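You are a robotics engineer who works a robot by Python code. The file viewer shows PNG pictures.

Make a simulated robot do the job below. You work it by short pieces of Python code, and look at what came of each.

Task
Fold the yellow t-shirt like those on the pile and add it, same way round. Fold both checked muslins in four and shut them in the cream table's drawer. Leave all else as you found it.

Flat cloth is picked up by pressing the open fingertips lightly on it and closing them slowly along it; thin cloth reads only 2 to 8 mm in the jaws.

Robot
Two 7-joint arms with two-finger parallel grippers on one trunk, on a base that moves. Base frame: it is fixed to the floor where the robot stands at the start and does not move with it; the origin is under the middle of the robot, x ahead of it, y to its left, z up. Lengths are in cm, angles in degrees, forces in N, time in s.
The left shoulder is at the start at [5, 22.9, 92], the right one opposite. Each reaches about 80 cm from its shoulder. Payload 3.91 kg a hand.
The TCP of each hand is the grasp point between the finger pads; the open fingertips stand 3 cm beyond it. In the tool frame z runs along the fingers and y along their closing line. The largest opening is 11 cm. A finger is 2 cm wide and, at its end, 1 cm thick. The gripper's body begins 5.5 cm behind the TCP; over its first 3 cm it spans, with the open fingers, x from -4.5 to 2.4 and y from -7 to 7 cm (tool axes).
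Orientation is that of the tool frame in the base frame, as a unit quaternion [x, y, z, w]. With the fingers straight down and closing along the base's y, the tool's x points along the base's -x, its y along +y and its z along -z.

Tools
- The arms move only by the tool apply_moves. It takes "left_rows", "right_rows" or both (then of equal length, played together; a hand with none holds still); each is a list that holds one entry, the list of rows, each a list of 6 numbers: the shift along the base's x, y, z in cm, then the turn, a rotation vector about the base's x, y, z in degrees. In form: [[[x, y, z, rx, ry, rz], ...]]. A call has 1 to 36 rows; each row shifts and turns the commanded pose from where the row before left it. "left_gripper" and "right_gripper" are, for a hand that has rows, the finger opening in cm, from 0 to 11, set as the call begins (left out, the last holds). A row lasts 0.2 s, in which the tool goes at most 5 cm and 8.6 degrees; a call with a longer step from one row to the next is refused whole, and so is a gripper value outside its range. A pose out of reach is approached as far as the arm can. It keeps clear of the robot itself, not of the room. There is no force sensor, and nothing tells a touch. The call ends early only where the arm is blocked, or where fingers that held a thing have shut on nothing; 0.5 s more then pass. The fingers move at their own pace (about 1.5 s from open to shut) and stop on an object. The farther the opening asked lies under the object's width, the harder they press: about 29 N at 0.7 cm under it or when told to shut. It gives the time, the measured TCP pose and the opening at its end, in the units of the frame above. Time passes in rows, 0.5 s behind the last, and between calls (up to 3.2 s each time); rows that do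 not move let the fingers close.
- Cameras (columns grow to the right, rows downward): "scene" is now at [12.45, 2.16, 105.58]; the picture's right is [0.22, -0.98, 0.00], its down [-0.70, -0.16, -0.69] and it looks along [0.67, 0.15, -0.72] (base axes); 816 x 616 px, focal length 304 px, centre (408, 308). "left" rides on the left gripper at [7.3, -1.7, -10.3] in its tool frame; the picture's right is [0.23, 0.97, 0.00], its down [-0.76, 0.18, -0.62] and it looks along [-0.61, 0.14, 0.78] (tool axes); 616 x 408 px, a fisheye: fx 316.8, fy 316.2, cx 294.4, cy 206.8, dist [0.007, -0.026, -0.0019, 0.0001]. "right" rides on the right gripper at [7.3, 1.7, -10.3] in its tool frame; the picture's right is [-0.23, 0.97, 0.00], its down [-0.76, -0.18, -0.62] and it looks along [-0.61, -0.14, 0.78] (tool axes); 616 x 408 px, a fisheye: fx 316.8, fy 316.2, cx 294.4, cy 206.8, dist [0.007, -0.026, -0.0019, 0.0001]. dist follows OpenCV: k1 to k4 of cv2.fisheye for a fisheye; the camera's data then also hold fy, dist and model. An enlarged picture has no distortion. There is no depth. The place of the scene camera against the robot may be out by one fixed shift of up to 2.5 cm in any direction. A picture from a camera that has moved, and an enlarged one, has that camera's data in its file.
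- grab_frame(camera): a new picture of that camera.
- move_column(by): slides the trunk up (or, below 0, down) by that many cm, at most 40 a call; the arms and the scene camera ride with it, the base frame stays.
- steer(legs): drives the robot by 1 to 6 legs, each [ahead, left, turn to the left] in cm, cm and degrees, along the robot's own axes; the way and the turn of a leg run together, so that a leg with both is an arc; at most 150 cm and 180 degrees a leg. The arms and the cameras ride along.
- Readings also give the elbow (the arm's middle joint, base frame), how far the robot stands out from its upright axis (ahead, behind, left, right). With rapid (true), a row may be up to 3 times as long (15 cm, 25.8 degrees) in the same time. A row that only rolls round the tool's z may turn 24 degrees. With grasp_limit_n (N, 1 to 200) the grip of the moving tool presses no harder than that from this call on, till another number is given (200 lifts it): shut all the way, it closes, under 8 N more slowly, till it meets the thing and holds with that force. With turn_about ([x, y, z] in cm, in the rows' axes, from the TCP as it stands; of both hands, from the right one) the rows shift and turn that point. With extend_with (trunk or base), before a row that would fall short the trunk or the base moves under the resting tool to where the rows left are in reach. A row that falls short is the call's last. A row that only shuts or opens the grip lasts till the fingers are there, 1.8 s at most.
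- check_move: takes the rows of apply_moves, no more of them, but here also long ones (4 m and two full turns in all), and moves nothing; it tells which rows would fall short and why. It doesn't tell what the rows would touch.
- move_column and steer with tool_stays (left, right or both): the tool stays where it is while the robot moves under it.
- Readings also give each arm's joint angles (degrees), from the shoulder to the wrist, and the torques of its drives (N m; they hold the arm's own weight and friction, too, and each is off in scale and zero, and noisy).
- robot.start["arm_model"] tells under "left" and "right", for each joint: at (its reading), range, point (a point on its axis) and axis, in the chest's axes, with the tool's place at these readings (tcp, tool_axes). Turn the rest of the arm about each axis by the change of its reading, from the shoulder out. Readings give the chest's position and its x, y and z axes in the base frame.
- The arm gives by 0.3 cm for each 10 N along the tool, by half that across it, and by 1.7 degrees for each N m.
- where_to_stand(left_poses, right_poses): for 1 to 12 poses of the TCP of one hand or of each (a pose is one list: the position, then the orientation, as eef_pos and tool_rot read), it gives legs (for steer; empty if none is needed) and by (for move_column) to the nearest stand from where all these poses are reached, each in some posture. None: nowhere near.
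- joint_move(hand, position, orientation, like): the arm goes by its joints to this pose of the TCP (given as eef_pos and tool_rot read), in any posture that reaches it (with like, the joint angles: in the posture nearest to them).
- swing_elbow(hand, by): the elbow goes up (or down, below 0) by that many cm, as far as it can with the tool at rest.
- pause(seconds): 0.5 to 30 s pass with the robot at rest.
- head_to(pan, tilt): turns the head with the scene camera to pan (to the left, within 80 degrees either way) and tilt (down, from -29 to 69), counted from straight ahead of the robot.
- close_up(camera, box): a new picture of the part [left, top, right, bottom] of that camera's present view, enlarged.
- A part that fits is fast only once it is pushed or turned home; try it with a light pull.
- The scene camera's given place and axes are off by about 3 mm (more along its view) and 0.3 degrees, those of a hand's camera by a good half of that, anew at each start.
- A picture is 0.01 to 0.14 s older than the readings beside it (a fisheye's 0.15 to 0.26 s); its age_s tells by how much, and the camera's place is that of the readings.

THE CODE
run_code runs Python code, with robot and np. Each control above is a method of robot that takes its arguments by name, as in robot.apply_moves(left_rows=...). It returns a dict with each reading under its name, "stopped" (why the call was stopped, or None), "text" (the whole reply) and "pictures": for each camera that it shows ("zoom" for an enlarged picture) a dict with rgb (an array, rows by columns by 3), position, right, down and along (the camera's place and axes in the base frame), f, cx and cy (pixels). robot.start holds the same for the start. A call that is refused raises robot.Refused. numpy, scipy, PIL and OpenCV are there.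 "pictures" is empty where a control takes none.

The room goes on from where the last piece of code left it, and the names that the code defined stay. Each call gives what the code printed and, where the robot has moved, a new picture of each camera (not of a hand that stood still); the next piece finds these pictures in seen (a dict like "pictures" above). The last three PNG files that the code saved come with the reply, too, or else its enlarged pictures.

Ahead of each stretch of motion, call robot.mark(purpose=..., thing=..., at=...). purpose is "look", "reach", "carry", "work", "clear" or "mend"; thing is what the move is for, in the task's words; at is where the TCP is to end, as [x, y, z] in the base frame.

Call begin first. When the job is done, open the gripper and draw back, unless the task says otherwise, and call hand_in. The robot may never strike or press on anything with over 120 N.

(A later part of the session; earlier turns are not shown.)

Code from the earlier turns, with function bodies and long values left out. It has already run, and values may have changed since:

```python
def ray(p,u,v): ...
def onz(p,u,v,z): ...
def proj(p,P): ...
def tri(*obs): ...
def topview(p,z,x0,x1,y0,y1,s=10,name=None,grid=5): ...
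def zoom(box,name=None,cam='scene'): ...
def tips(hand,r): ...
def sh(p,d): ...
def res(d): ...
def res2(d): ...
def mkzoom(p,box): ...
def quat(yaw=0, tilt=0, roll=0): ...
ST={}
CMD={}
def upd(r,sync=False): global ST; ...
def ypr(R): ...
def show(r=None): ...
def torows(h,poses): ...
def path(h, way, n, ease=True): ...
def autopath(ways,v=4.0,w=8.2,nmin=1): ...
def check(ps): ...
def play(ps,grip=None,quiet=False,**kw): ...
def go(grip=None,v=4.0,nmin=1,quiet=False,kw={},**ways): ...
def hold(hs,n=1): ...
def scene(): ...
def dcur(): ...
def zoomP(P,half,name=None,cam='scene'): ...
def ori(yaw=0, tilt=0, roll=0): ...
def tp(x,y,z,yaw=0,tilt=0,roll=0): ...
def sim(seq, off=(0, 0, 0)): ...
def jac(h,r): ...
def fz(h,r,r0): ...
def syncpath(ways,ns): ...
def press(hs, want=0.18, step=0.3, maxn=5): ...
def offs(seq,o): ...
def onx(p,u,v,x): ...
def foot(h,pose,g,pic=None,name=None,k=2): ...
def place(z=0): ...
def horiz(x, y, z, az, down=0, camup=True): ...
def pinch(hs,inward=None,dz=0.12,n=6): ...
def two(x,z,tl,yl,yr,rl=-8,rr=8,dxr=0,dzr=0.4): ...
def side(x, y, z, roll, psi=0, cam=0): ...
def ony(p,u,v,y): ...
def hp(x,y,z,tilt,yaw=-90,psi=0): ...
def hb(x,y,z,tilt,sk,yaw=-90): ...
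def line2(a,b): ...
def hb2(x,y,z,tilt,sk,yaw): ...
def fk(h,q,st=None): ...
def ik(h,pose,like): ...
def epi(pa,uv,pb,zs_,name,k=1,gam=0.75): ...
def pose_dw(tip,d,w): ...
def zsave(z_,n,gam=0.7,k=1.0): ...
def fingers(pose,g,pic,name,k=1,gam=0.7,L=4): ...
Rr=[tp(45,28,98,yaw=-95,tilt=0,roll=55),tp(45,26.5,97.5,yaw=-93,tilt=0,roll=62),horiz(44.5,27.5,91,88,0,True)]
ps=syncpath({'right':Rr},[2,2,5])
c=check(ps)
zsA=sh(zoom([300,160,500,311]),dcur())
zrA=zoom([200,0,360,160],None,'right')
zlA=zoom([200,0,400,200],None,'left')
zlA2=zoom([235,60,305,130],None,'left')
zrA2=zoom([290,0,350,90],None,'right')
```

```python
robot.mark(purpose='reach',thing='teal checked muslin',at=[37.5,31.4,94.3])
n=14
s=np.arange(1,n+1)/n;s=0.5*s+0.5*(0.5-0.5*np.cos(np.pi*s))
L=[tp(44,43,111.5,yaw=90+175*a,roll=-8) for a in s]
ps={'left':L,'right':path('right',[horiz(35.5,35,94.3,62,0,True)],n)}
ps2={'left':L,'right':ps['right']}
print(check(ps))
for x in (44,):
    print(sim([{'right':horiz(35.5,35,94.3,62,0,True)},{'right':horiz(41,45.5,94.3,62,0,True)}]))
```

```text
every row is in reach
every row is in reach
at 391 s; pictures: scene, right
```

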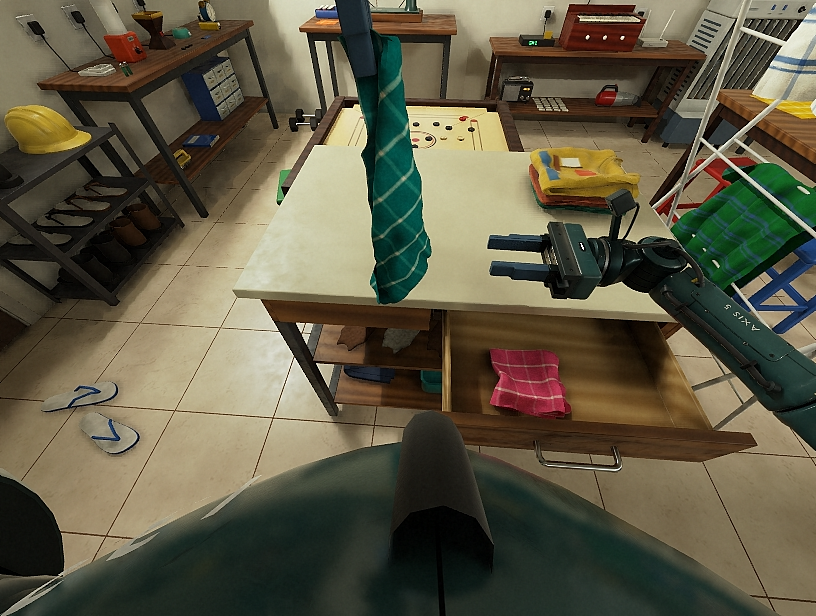

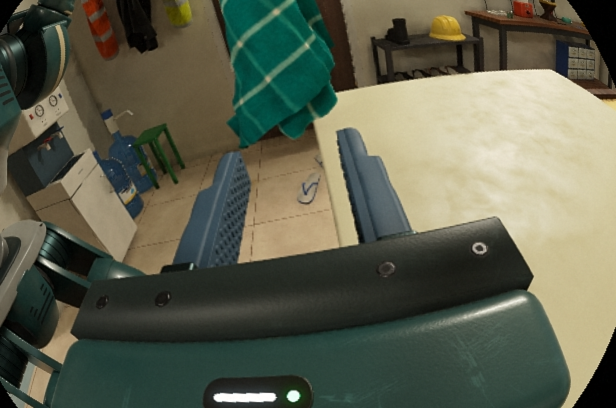

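```python
r=play(ps)
print(ST['clock'])
```

```text
t 394.1 stopped None base [-1.86, 35.94, 0.1] chest [-1.8, 36.47, 107.1] out [52.0, 30.0, 37.0, 55.0]
left [ 44.    43.47 114.43] err [ 0.    0.05 -0.04] rot err [-0.03  0.12  0.12] gap 0.17 elbow [21.9, 66.41, 130.82] 
   q [143.7, 16.0, -124.5, 76.8, -32.2, 86.0, 130.0] tq [12.74, 1.13, 3.85, -4.11, 0.15, -0.13, 0.03]
right [34.1  32.31 94.34] err [ 0.01 -0.04  0.04] rot err [ 0.18  0.01 -0.06] gap 4.52 elbow [16.61, -13.01, 98.1] 
   q [55.2, 62.7, -85.2, 138.3, -50.6, -15.6, -68.7] tq [7.53, 2.32, 3.93, 4.07, -0.38, -0.47, 0.08]
394.1
at 394 s; pictures: scene, right, left
```

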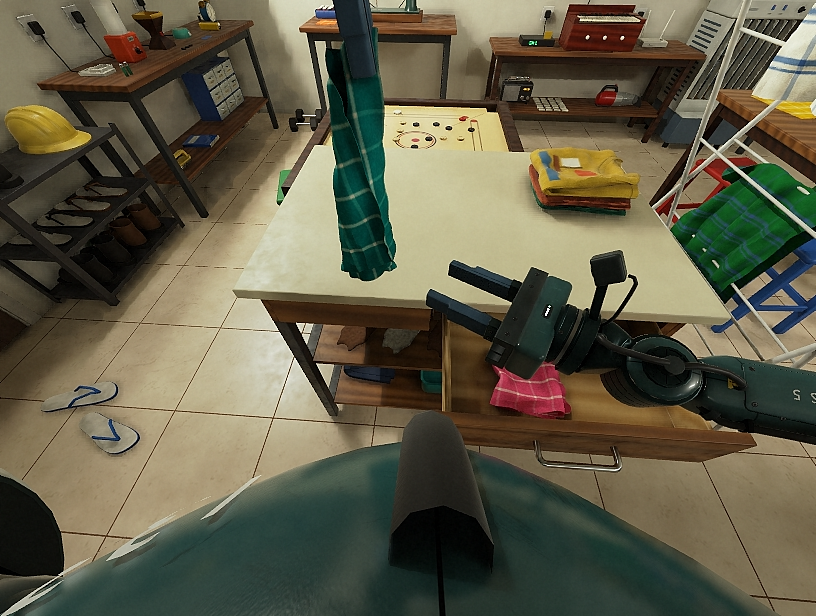

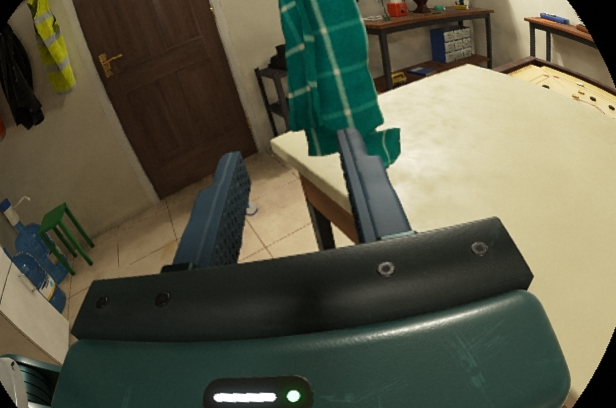

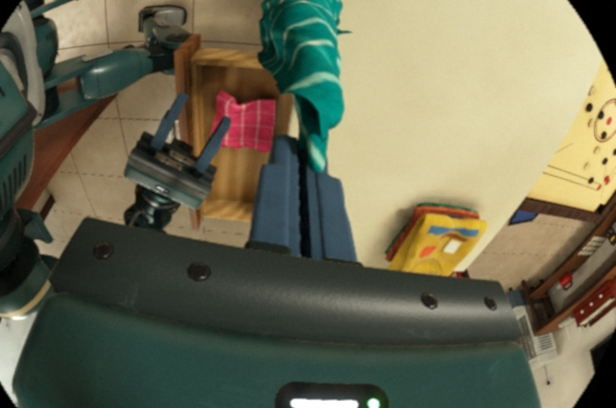

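```python
zsA=sh(zoom([290,160,490,311]),dcur());zsave(zsA,'z.png',0.65)
zrA=zoom([190,0,390,200],None,'right');zsave(zrA,'z2.png',0.65,1.3)
zlA=zoom([200,0,400,200],None,'left');zsave(zlA,'z3.png',0.65,1.3)
```

```text
at 396 s; pictures: z.png, z2.png, z3.png
```

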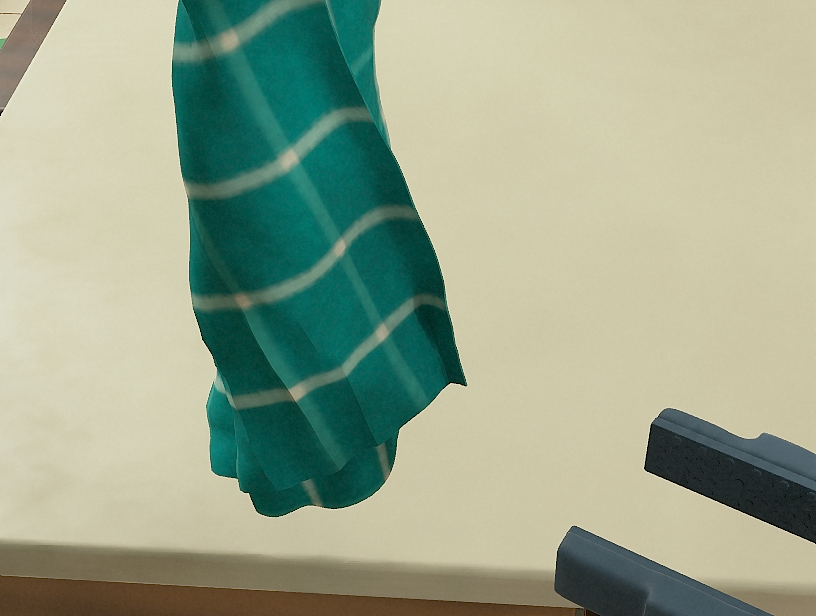

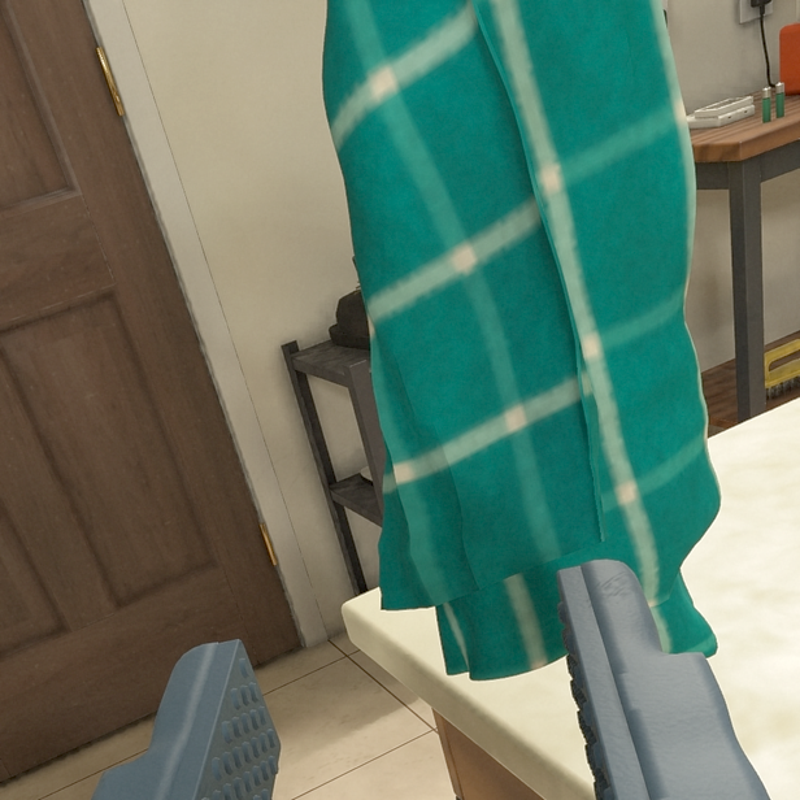

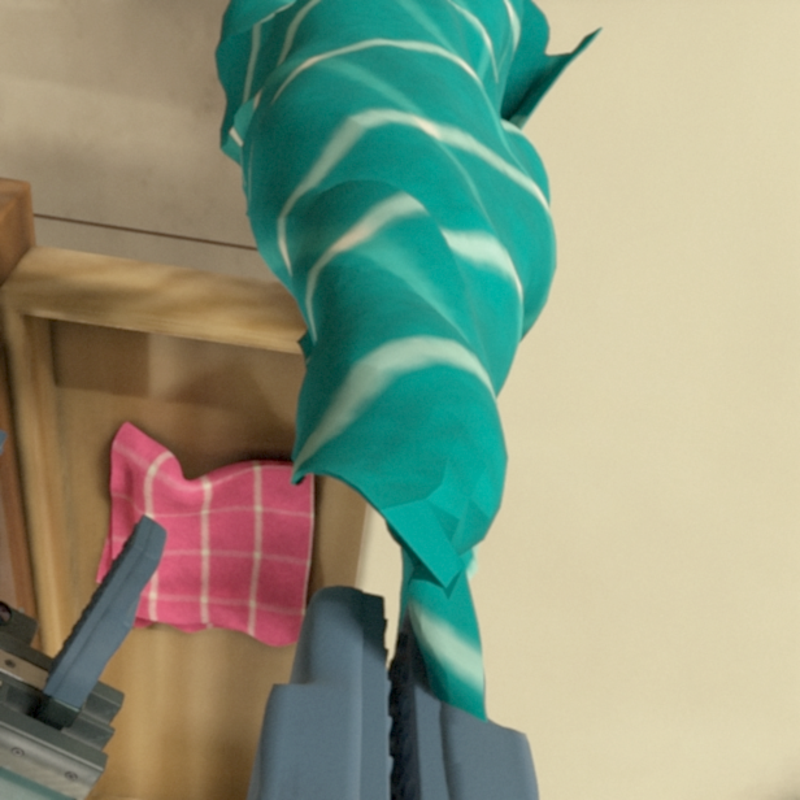

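```python
k=1.3
pts={}
for nm,a,b in [('B',(466,386),(603,541)),('B lip base',(450,381),(597,541)),('hem f1',(425,404),(548,560)),('hem f2',(345,467),(430,605)),('st end',(445,305),(586,383)),('cross11',(381,333),(515,418)),('cross12',(296,393),(404,473)),('st2 end',(417,216),(538,210)),('cross21',(340,246),(463,259))]:
    X,e=tri((zsA,*a),(zrA,b[0]/k,b[1]/k));pts[nm]=X;print(nm,X.round(2),e)
print('behind?',tri((zsA,388,478),(zrA,540/k,665/k)),tri((zsA,388,478),(zrA,655/k,600/k)))
zrA2=zoom([310,60,370,150],None,'right');zsave(zrA2,'z2.png',0.65,1.3)
```

```text
B [41.97 39.7  92.18] [0.07, 0.07]
B lip base [42.25 40.27 92.  ] [0.02, 0.02]
hem f1 [41.42 41.04 91.68] [0.02, 0.02]
hem f2 [39.4  43.54 90.58] [0.0, 0.0]
st end [42.45 40.36 95.16] [0.11, 0.11]
cross11 [41.88 42.39 94.35] [0.09, 0.09]
cross12 [40.1  44.98 93.24] [0.09, 0.09]
st2 end [42.45 41.14 98.29] [0.03, 0.03]
cross21 [41.93 43.44 97.5 ] [0.04, 0.04]
behind? (array([41.43, 42.49, 88.2 ]), [0.12, 0.12]) (array([44.09, 42.67, 87.44]), [1.53, 1.53])
at 396 s; pictures: z2.png
```

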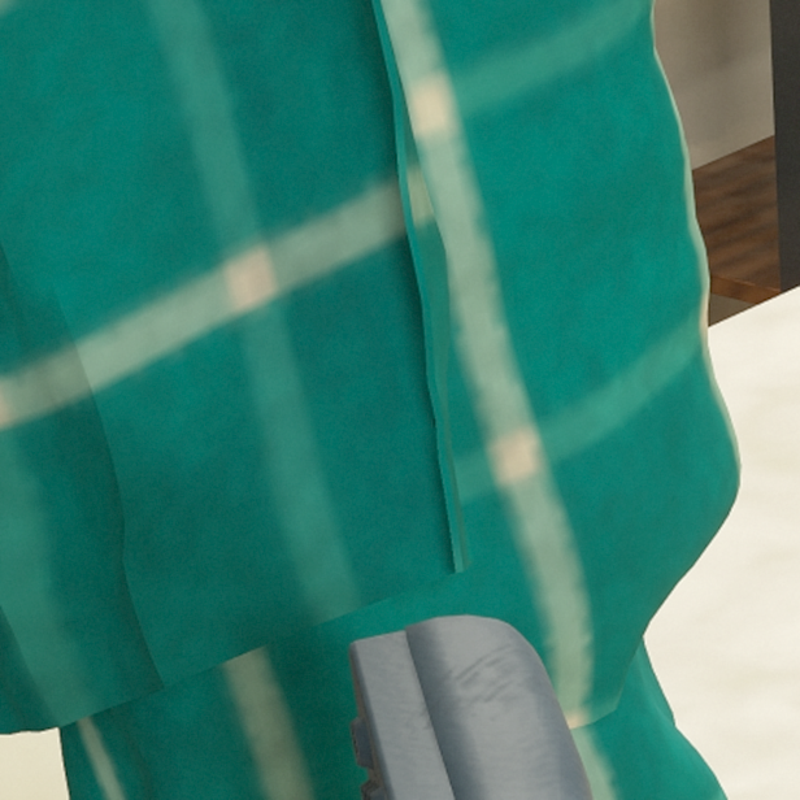

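```python
pb=horiz(41.7,42.9,92.7,100,14,True);d_=pb[1].as_matrix()[:,2]
pre=(pb[0]-6.5*d_,pb[1])
ps=autopath({'right':[horiz(39.5,34.5,94.3,80,7,True),pre]},v=2.5);c=check(ps);print(len(ps['right']),c)
robot.mark(purpose='reach',thing='teal checked muslin',at=[42.2,40,93.4])
if 'every' in c:
    r=play(ps)
    zrB=zoom([190,0,410,220],None,'right');fingers(pb,3.6,zrB,'f.png')
```

```text
6 every row is in reach
t 397.5 stopped None base [-1.87, 35.93, 0.1] chest [-1.81, 36.43, 107.04] out [53.0, 30.0, 37.0, 49.0]
left [ 43.96  43.42 114.45] err [-0.04  0.   -0.02] rot err [-0.03 -0.06 -0.03] gap 0.17 elbow [21.9, 66.41, 130.82] 
   q [143.7, 16.0, -124.5, 76.7, -32.1, 86.1, 129.7] tq [11.9, 1.33, 3.95, -4.47, 0.01, -0.11, 0.09]
right [43.25 33.85 95.03] err [-0.05  0.03  0.03] rot err [-0.02  0.03  0.11] gap 4.52 elbow [25.11, -5.01, 95.11] 
   q [59.0, 40.0, -60.2, 95.7, -46.7, 57.4, -67.9] tq [13.07, 1.13, 4.79, 3.21, 0.73, -0.53, 0.04]
at 398 s; pictures: scene, right, f.png
```

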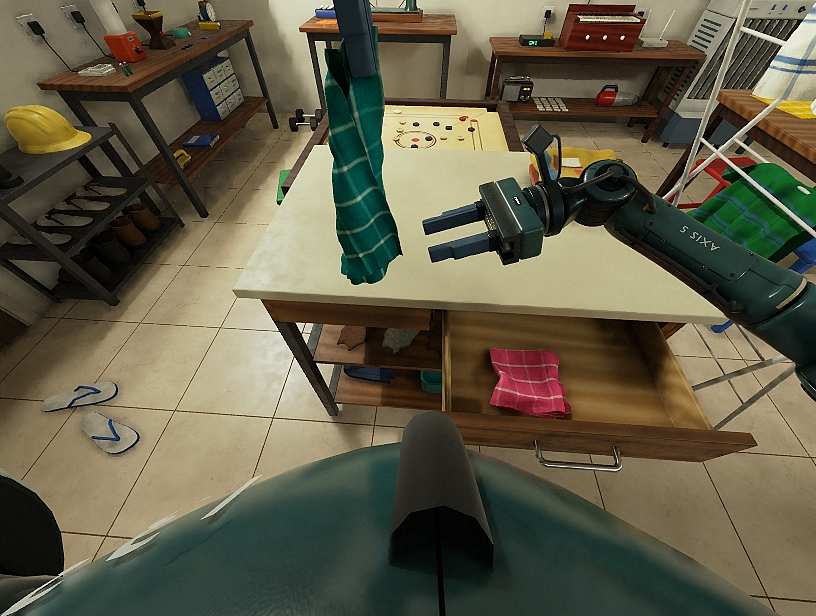

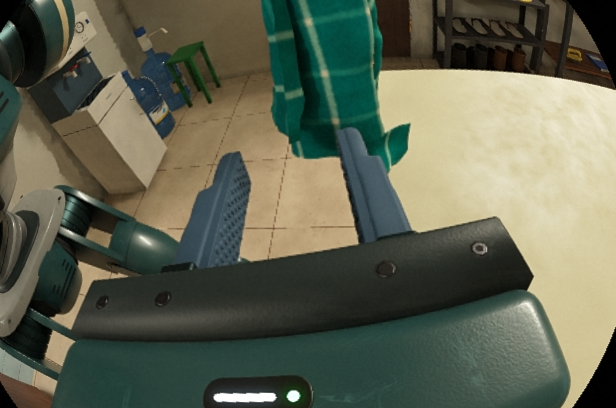

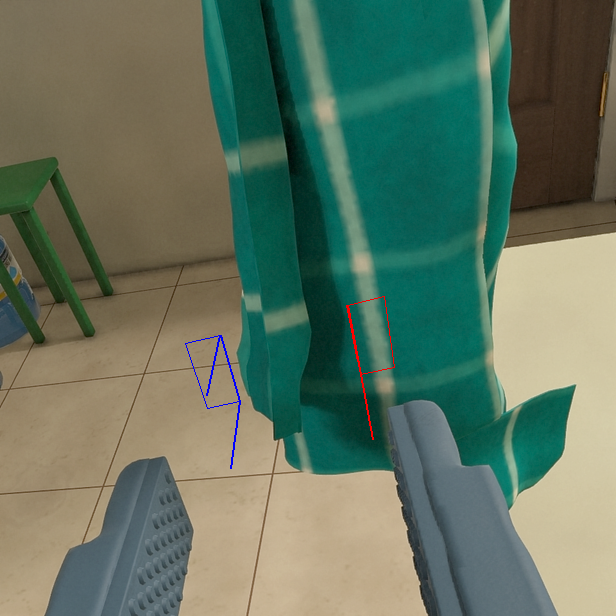

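```python
zsB=sh(zoom([290,160,490,311]),dcur());zsave(zsB,'z.png',0.65)
zrB=zoom([190,0,410,220],None,'right');zsave(zrB,'z2.png',0.65)
for a,b in [((550,180),(325,110)),((592,347),(361,263)),((627,492),(386,386))]: print(tri((zrA,a[0]/k,a[1]/k),(zrB,*b)))
```

```text
(array([43.81, 42.76, 98.56]), [0.1, 0.1])
(array([44.11, 42.46, 95.26]), [0.09, 0.09])
(array([44.33, 42.04, 91.92]), [0.04, 0.04])
at 398 s; pictures: z.png, z2.png
```

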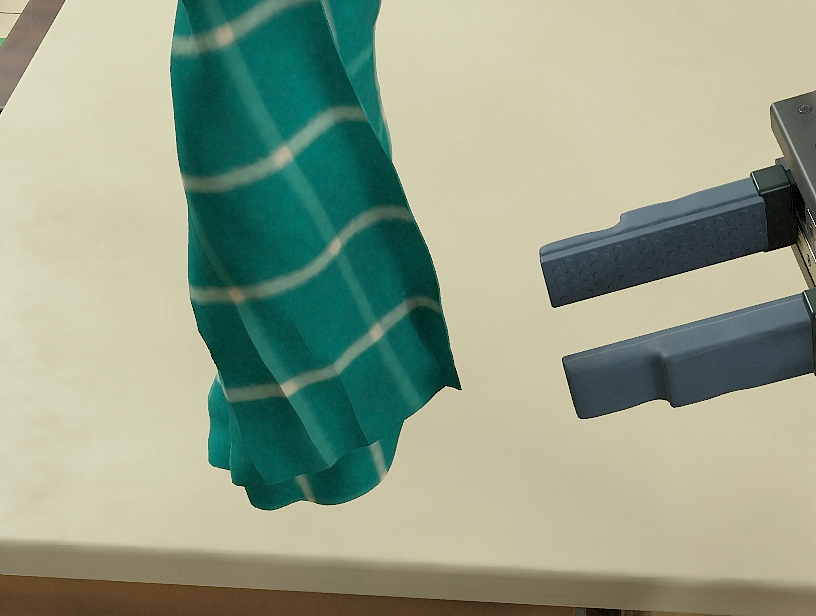

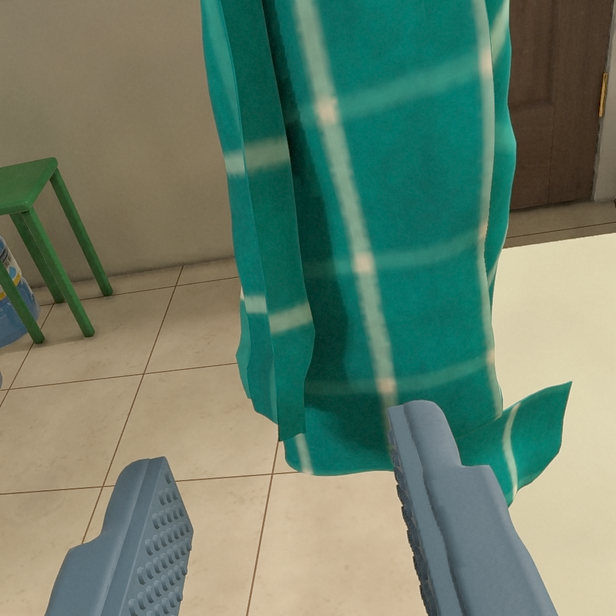

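```python
for nm,a,b in [('B',(461,389),(280,440)),('B alt',(461,389),(305,433)),('lip',(444,387),(305,433)),('st',(440,306),(312,312)),('c11',(377,334),(272,325))]: print(nm,tri((zsB,*a),(zrB,*b)))
pb=horiz(41.85,41.85,93.1,97,12,True)
fingers(pb,3.4,zrB,'f.png');fingers(pb,3.4,zsB,'f2.png')
```

```text
B (array([41.62, 39.88, 92.23]), [0.05, 0.05])
B alt (array([42.14, 40.06, 91.99]), [0.27, 0.27])
lip (array([42.14, 40.5 , 91.83]), [0.07, 0.07])
st (array([42.83, 40.76, 94.96]), [0.34, 0.34])
c11 (array([41.62, 42.43, 94.18]), [0.14, 0.14])
at 398 s; pictures: f.png, f2.png
```

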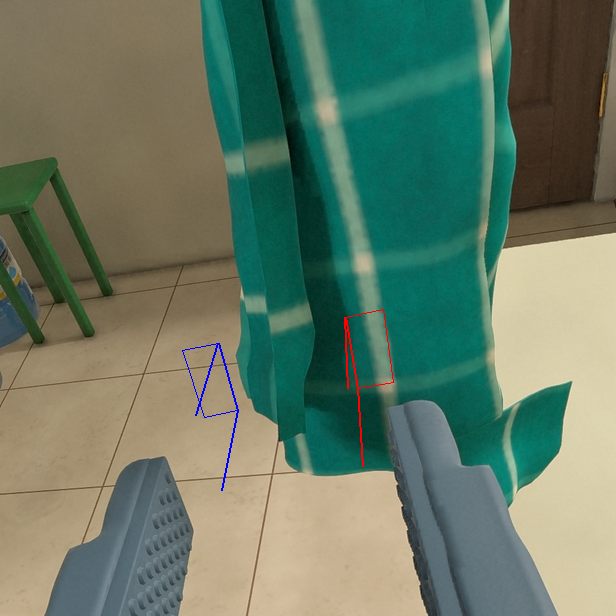

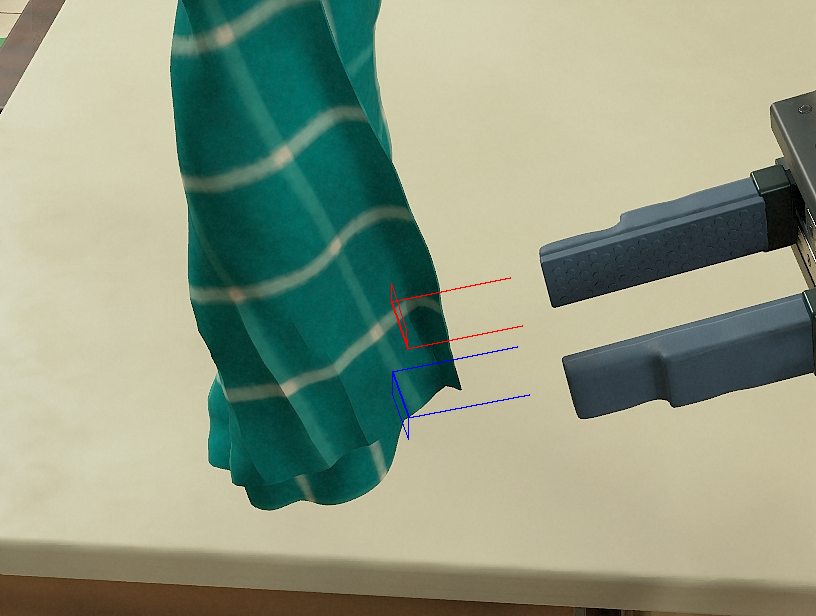

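```python
pb=horiz(41.8,42.05,93.0,97,12,True);d_=pb[1].as_matrix()[:,2]
ps=syncpath({'right':[(pb[0]-3*d_,pb[1]),pb]},[2,3])
r=play(ps,grip={'right':3.1})
zsB=zoomP((42,41,93),45,None);zsave(zsB,'z.png',0.65)
zrB=zoom([190,20,410,240],None,'right');zsave(zrB,'z2.png',0.65)
```

```text
t 399.5 stopped None base [-1.86, 35.94, 0.1] chest [-1.79, 36.44, 107.04] out [52.0, 30.0, 37.0, 46.0]
left [ 43.98  43.44 114.44] err [-0.02  0.02 -0.03] rot err [-0.03 -0.06 -0.03] gap 0.17 elbow [21.9, 66.41, 130.82] 
   q [143.7, 16.0, -124.5, 76.7, -32.1, 86.1, 129.7] tq [12.23, 1.11, 3.99, -4.56, 0.05, -0.07, 0.08]
right [42.18 39.12 93.66] err [ 0.02 -0.02  0.04] rot err [-0.3  -0.2   0.05] gap 3.09 elbow [26.01, -2.7, 93.6] 
   q [57.4, 35.1, -63.4, 98.6, -52.2, 46.7, -64.2] tq [12.27, 0.92, 4.97, 3.87, 0.52, -0.75, 0.07]
at 400 s; pictures: scene, right, z.png, z2.png
```

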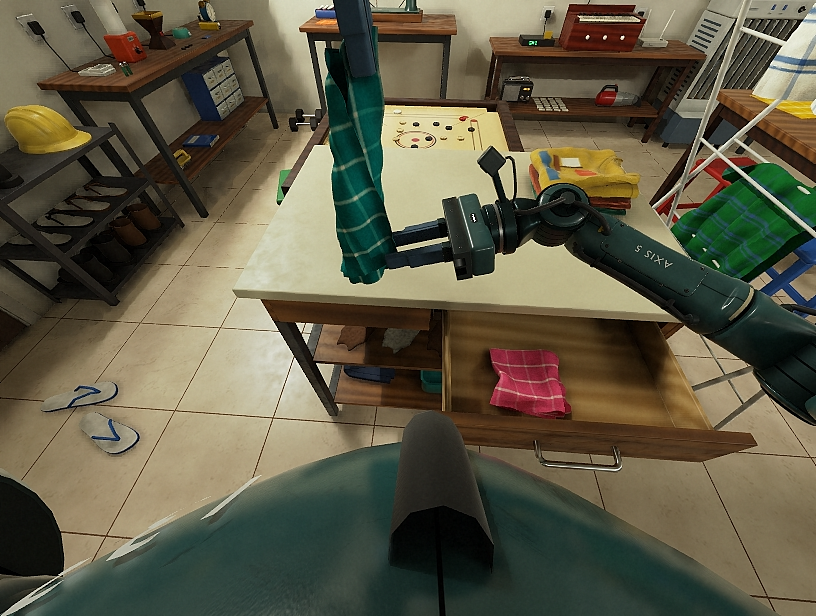

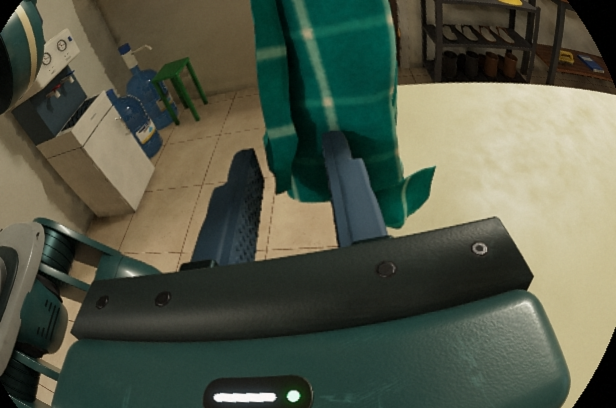

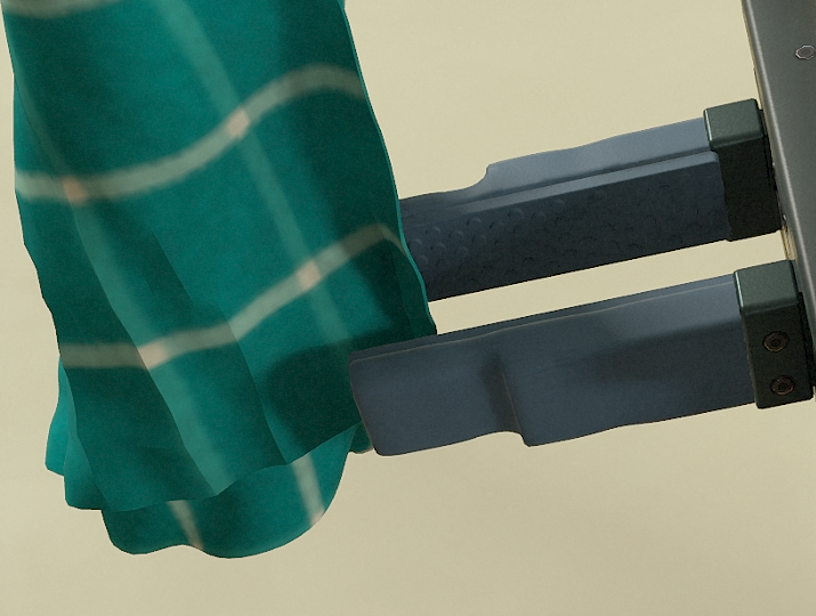

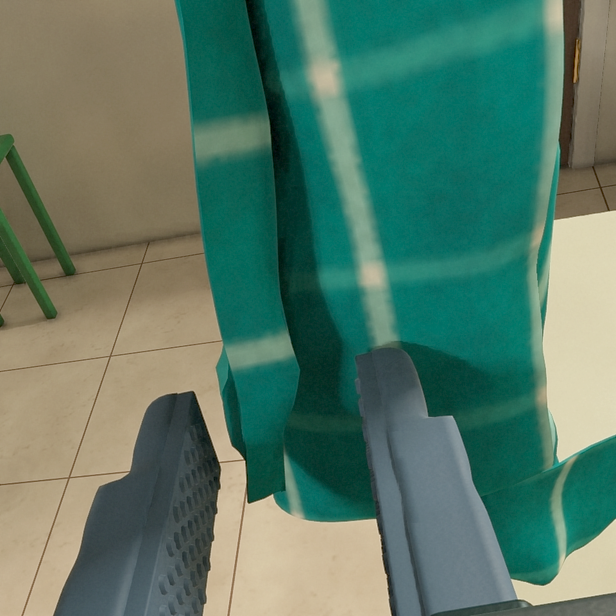

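```python
print(tri((zsB,400,240),(zrB,295,348)),tri((zsB,309,273),(zrB,232,360)))
P,R=CMD['right']
r=play({'right':[(P+[0.25,0.1,0],R),(P+[0.3,0.2,0],R)]+[(P+[0.3,0.2,0],R)]*4},grip={'right':0},grasp_limit_n=20)
zsB=zoomP((42,41,93),45,None);zsave(zsB,'z.png',0.65)
zrB=zoom([190,20,410,240],None,'right');zsave(zrB,'z2.png',0.65)
```

```text
(array([42.26, 41.39, 94.75]), [0.24, 0.24]) (array([40.99, 42.64, 94.34]), [0.32, 0.32])
t 401.4 stopped None base [-1.86, 35.94, 0.1] chest [-1.79, 36.45, 107.04] out [52.0, 30.0, 37.0, 46.0]
left [ 43.98  43.45 114.44] err [-0.02  0.03 -0.03] rot err [-0.03 -0.06 -0.03] gap 0.17 elbow [21.9, 66.41, 130.82] 
   q [143.7, 16.0, -124.5, 76.7, -32.1, 86.1, 129.7] tq [12.05, 0.84, 3.92, -4.53, 0.04, -0.08, 0.1]
right [42.48 39.33 93.69] err [ 0.02 -0.01  0.07] rot err [-0.35 -0.15 -0.01] gap 0.17 elbow [26.2, -2.4, 93.6] 
   q [57.7, 34.5, -63.4, 97.8, -52.3, 47.0, -64.3] tq [12.23, -0.1, 5.2, 3.95, 0.52, -0.66, 0.1]
at 401 s; pictures: scene, right, z.png, z2.png
```

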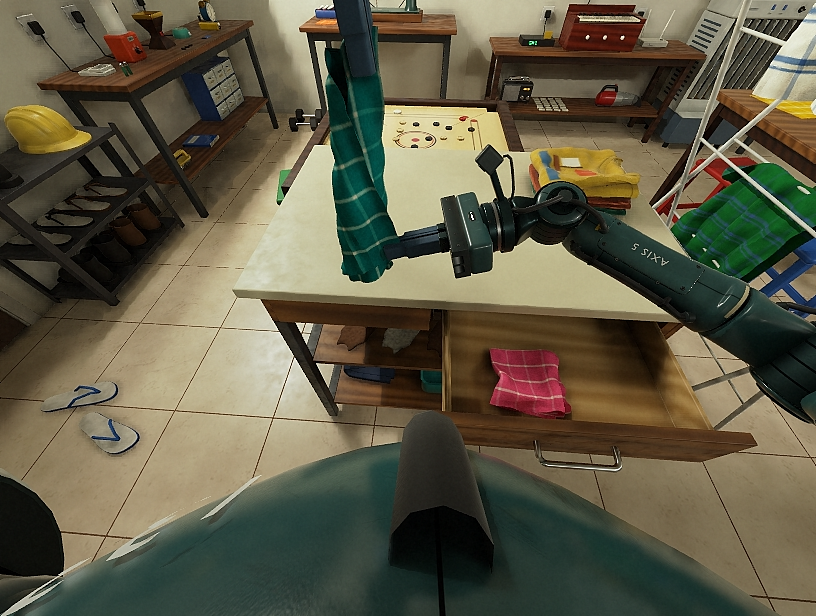

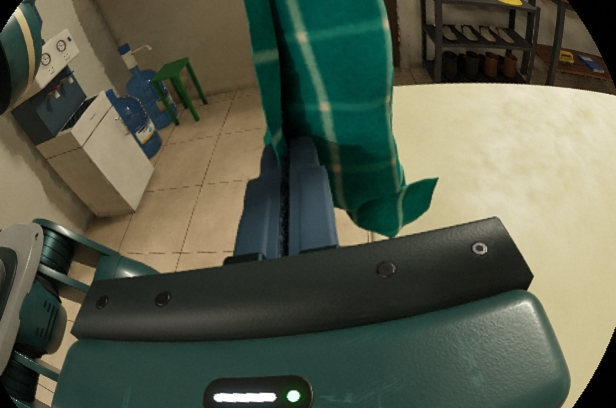

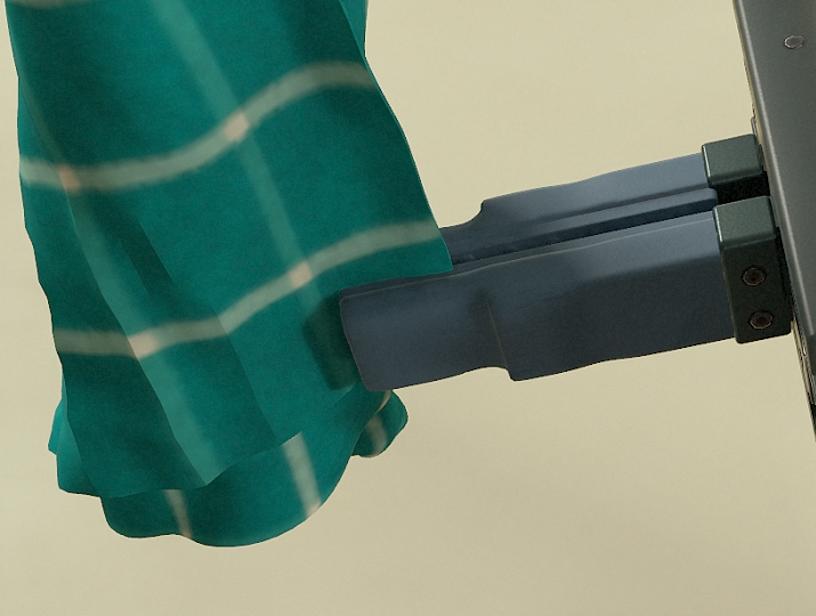

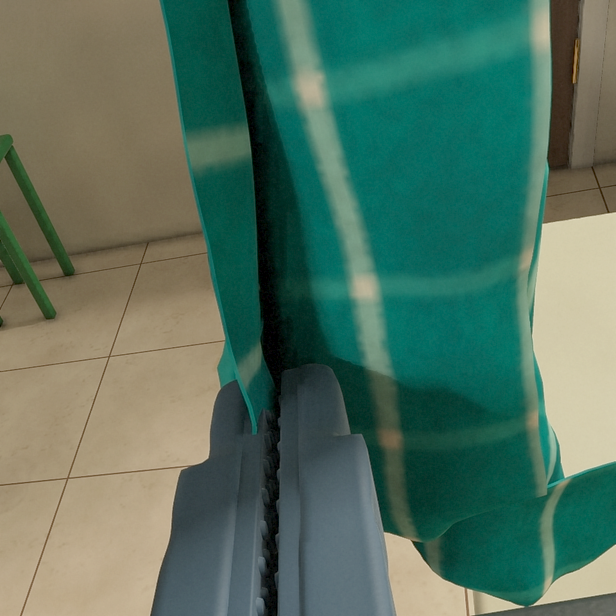

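```python
robot.mark(purpose='work',thing='teal checked muslin',at=[46,34.5,109])
L=[tp(44.5,43.3,110,yaw=268,roll=-8),tp(46,43.7,106,yaw=272,roll=-10)]
Rr=[tp(43,33,95.5,yaw=-87,roll=52),tp(46,25.2,106,yaw=-90,roll=12)]
ps=syncpath({'left':L,'right':Rr},[6,8]);c=check(ps);print(c)
print([round(float(np.linalg.norm((a[0]+3*a[1].as_matrix()[:,2])-(b[0]+3*b[1].as_matrix()[:,2]))),1) for a,b in zip(ps['left'],ps['right'])])
if 'every' in c:
    r=play(ps)
    zs=zoomP((46,34.5,95),150,None);zsave(zs,'z.png')
    zs2=zoomP((46,43.7,104),45,None);zsave(zs2,'z2.png')
```

```text
every row is in reach
[18.5, 18.4, 18.2, 18.1, 18.0, 17.8, 17.7, 17.6, 17.4, 17.4, 17.4, 17.6, 17.9, 18.5]
t 404.7 stopped None base [-1.86, 35.94, 0.1] chest [-1.8, 36.46, 107.05] out [53.0, 30.0, 38.0, 45.0]
left [ 45.92  44.31 108.96] err [-0.08  0.09  0.01] rot err [-0.3  -0.26 -0.02] gap 0.17 elbow [23.41, 67.6, 129.11] 
   q [139.7, 18.2, -127.9, 81.4, -33.9, 77.1, 134.8] tq [12.84, 0.52, 4.2, -3.79, -0.04, -0.17, 0.11]
right [ 45.97  24.54 109.03] err [-0.03 -0.04  0.1 ] rot err [ 0.09  0.09 -0.07] gap 0.17 elbow [29.11, -1.3, 115.8] 
   q [107.8, 32.4, -78.2, 84.3, -69.3, 102.1, -31.5] tq [14.12, -1.03, 4.52, 0.05, -0.17, -0.26, 0.09]
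at 407 s; pictures: scene, right, left, z.png, z2.png
```

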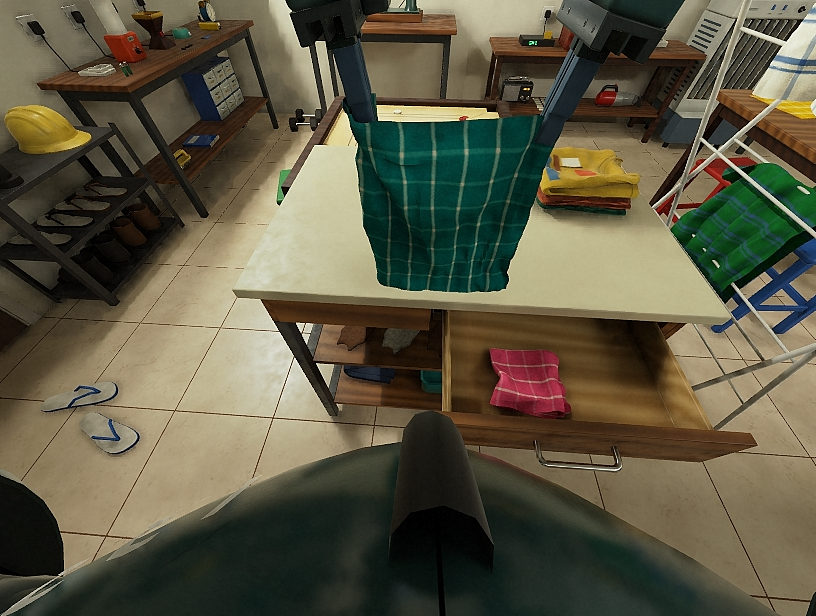

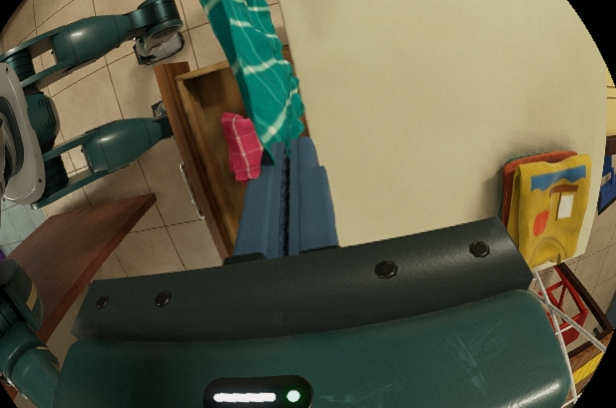

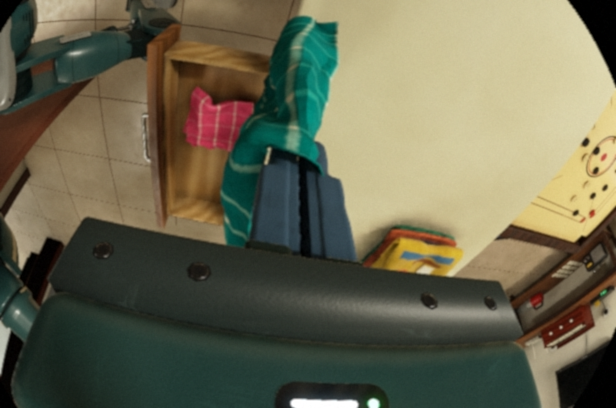

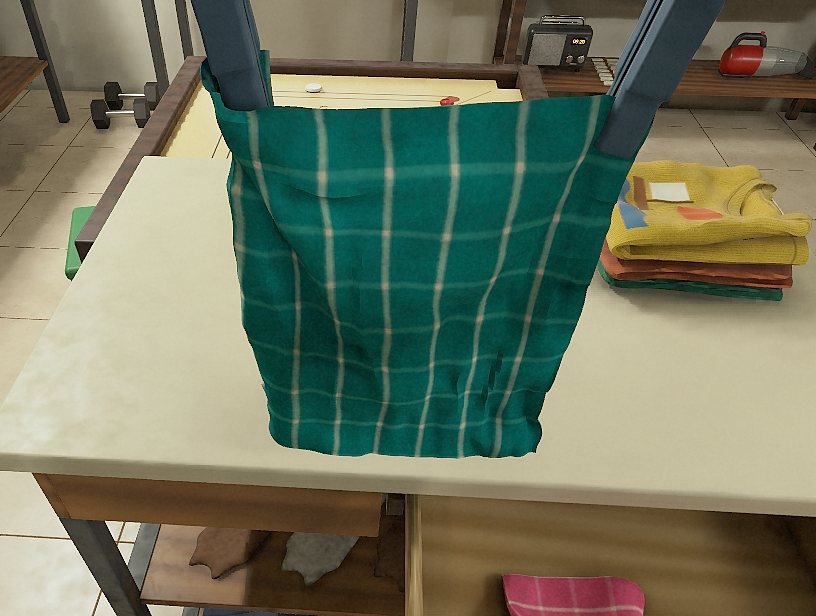

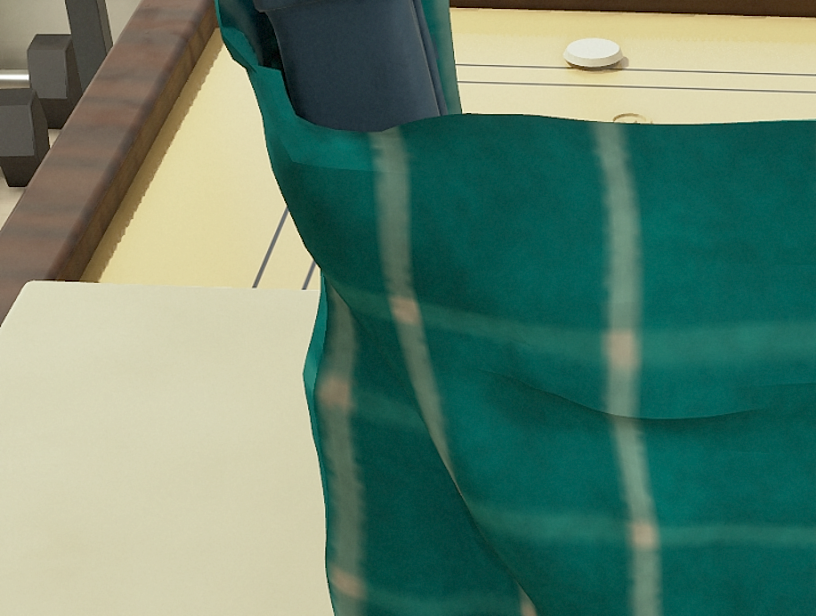

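```python
robot.mark(purpose='mend',thing='teal checked muslin',at=[43,45,92])
L=[tp(42.5,37.5,97.5,yaw=262,roll=-42)]
Rr=[tp(46,28.5,110.5,yaw=-90,roll=0)]
ps=syncpath({'left':L,'right':Rr},[7]);c=check(ps);print(c)
print([round(float(np.linalg.norm((a[0]+3*a[1].as_matrix()[:,2])-(b[0]+3*b[1].as_matrix()[:,2]))),1) for a,b in zip(ps['left'],ps['right'])])
L2=[tp(42.3,38.3,97.8,yaw=260,roll=-44),tp(41.5,42,98,yaw=215,roll=-55),tp(42,44,95,yaw=150,roll=-70),horiz(43,42,92,-82,10,True)]
print(sim([{'left':L[0],'right':Rr[0]}]+[{'left':a,'right':Rr[0]} for a in L2]))
```

```text
every row is in reach
[17.2, 16.2, 15.5, 15.2, 15.2, 15.5, 16.2]
every row is in reach
at 407 s; pictures: scene
```

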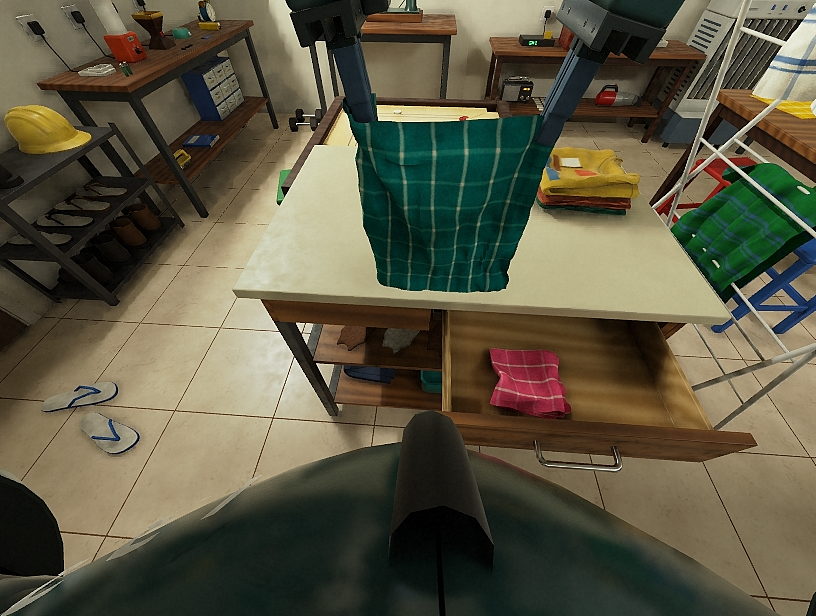

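```python
L=[tp(40.5,37.5,98.5,yaw=262,roll=-42)]
Rr=[tp(43.5,28.5,112,yaw=-90,roll=0)]
ps=syncpath({'left':L,'right':Rr},[7]);c=check(ps);print(c)
if 'every' in c:
    r=play(ps,quiet=True)
    L2=[tp(40.5,37.6,98.5,yaw=262,roll=-42),tp(40.3,40.5,100,yaw=250,roll=-48),tp(40.5,43,98,yaw=200,roll=-60),tp(41,43.5,95.5,yaw=145,roll=-72),horiz(41.5,42,94,-82,10,True)]
    ps=syncpath({'left':L2},[2,3,7,7,7]);c=check(ps);print(c,np.linalg.norm(np.array(torows('left',ps['left']))[:,3:],axis=1).max())
    if 'every' in c:
        r=play(ps,grip={'left':4.2})
```

```text
every row is in reach
every row is in reach 8.027708443038922
t 415.8 stopped None base [-1.86, 35.94, 0.1] chest [-1.79, 36.47, 107.1] out [51.0, 30.0, 56.0, 38.0]
left [41.04 44.95 94.51] err [-0.05  0.02 -0.01] rot err [-0.11 -0.   -0.17] gap 4.18 elbow [17.71, 85.3, 98.2] 
   q [56.1, 59.9, -66.8, 113.6, -36.4, 33.5, -74.0] tq [10.9, 3.44, 6.6, 2.24, 0.4, -0.32, 0.07]
right [ 43.52  28.49 115.05] err [ 0.02 -0.01  0.05] rot err [0.08 0.24 0.32] gap 0.17 elbow [27.8, 4.9, 124.0] 
   q [124.7, 20.0, -91.6, 75.3, -59.9, 107.6, -30.5] tq [12.82, 0.46, 3.77, -0.78, -0.17, -0.22, 0.05]
at 416 s; pictures: scene, right, left
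```

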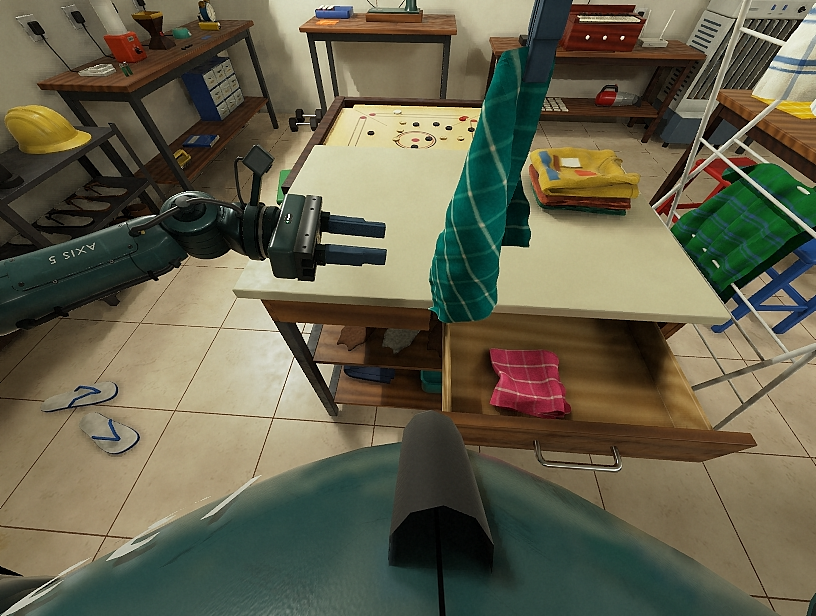

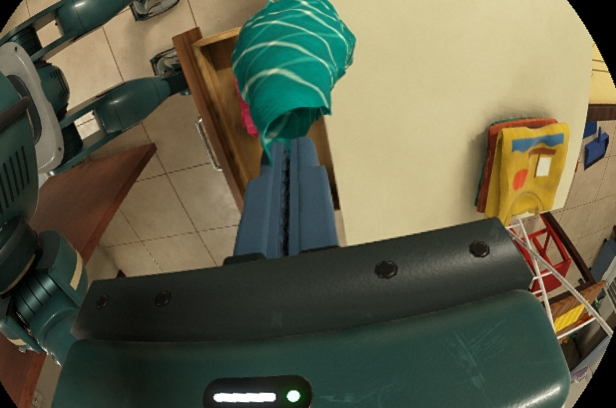

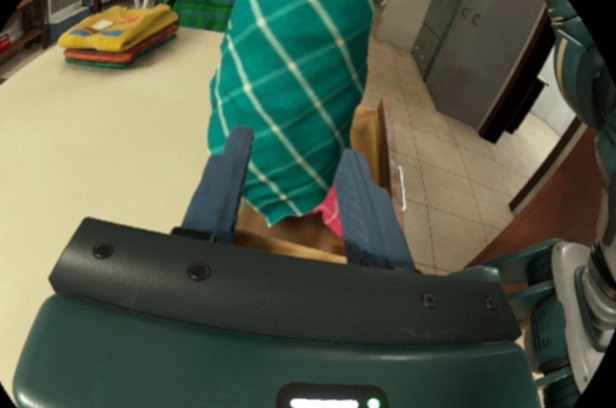

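```python
zsA=sh(zoom([380,150,610,324]),dcur());zsave(zsA,'z.png',0.65)
zrA=zoom([200,0,400,200],None,'right');zsave(zrA,'z2.png',0.65,1.3)
zsT=sh(zoom([420,20,620,171]),dcur());zsave(zsT,'z3.png',0.65)
```

```text
at 417 s; pictures: z.png, z2.png, z3.png
```

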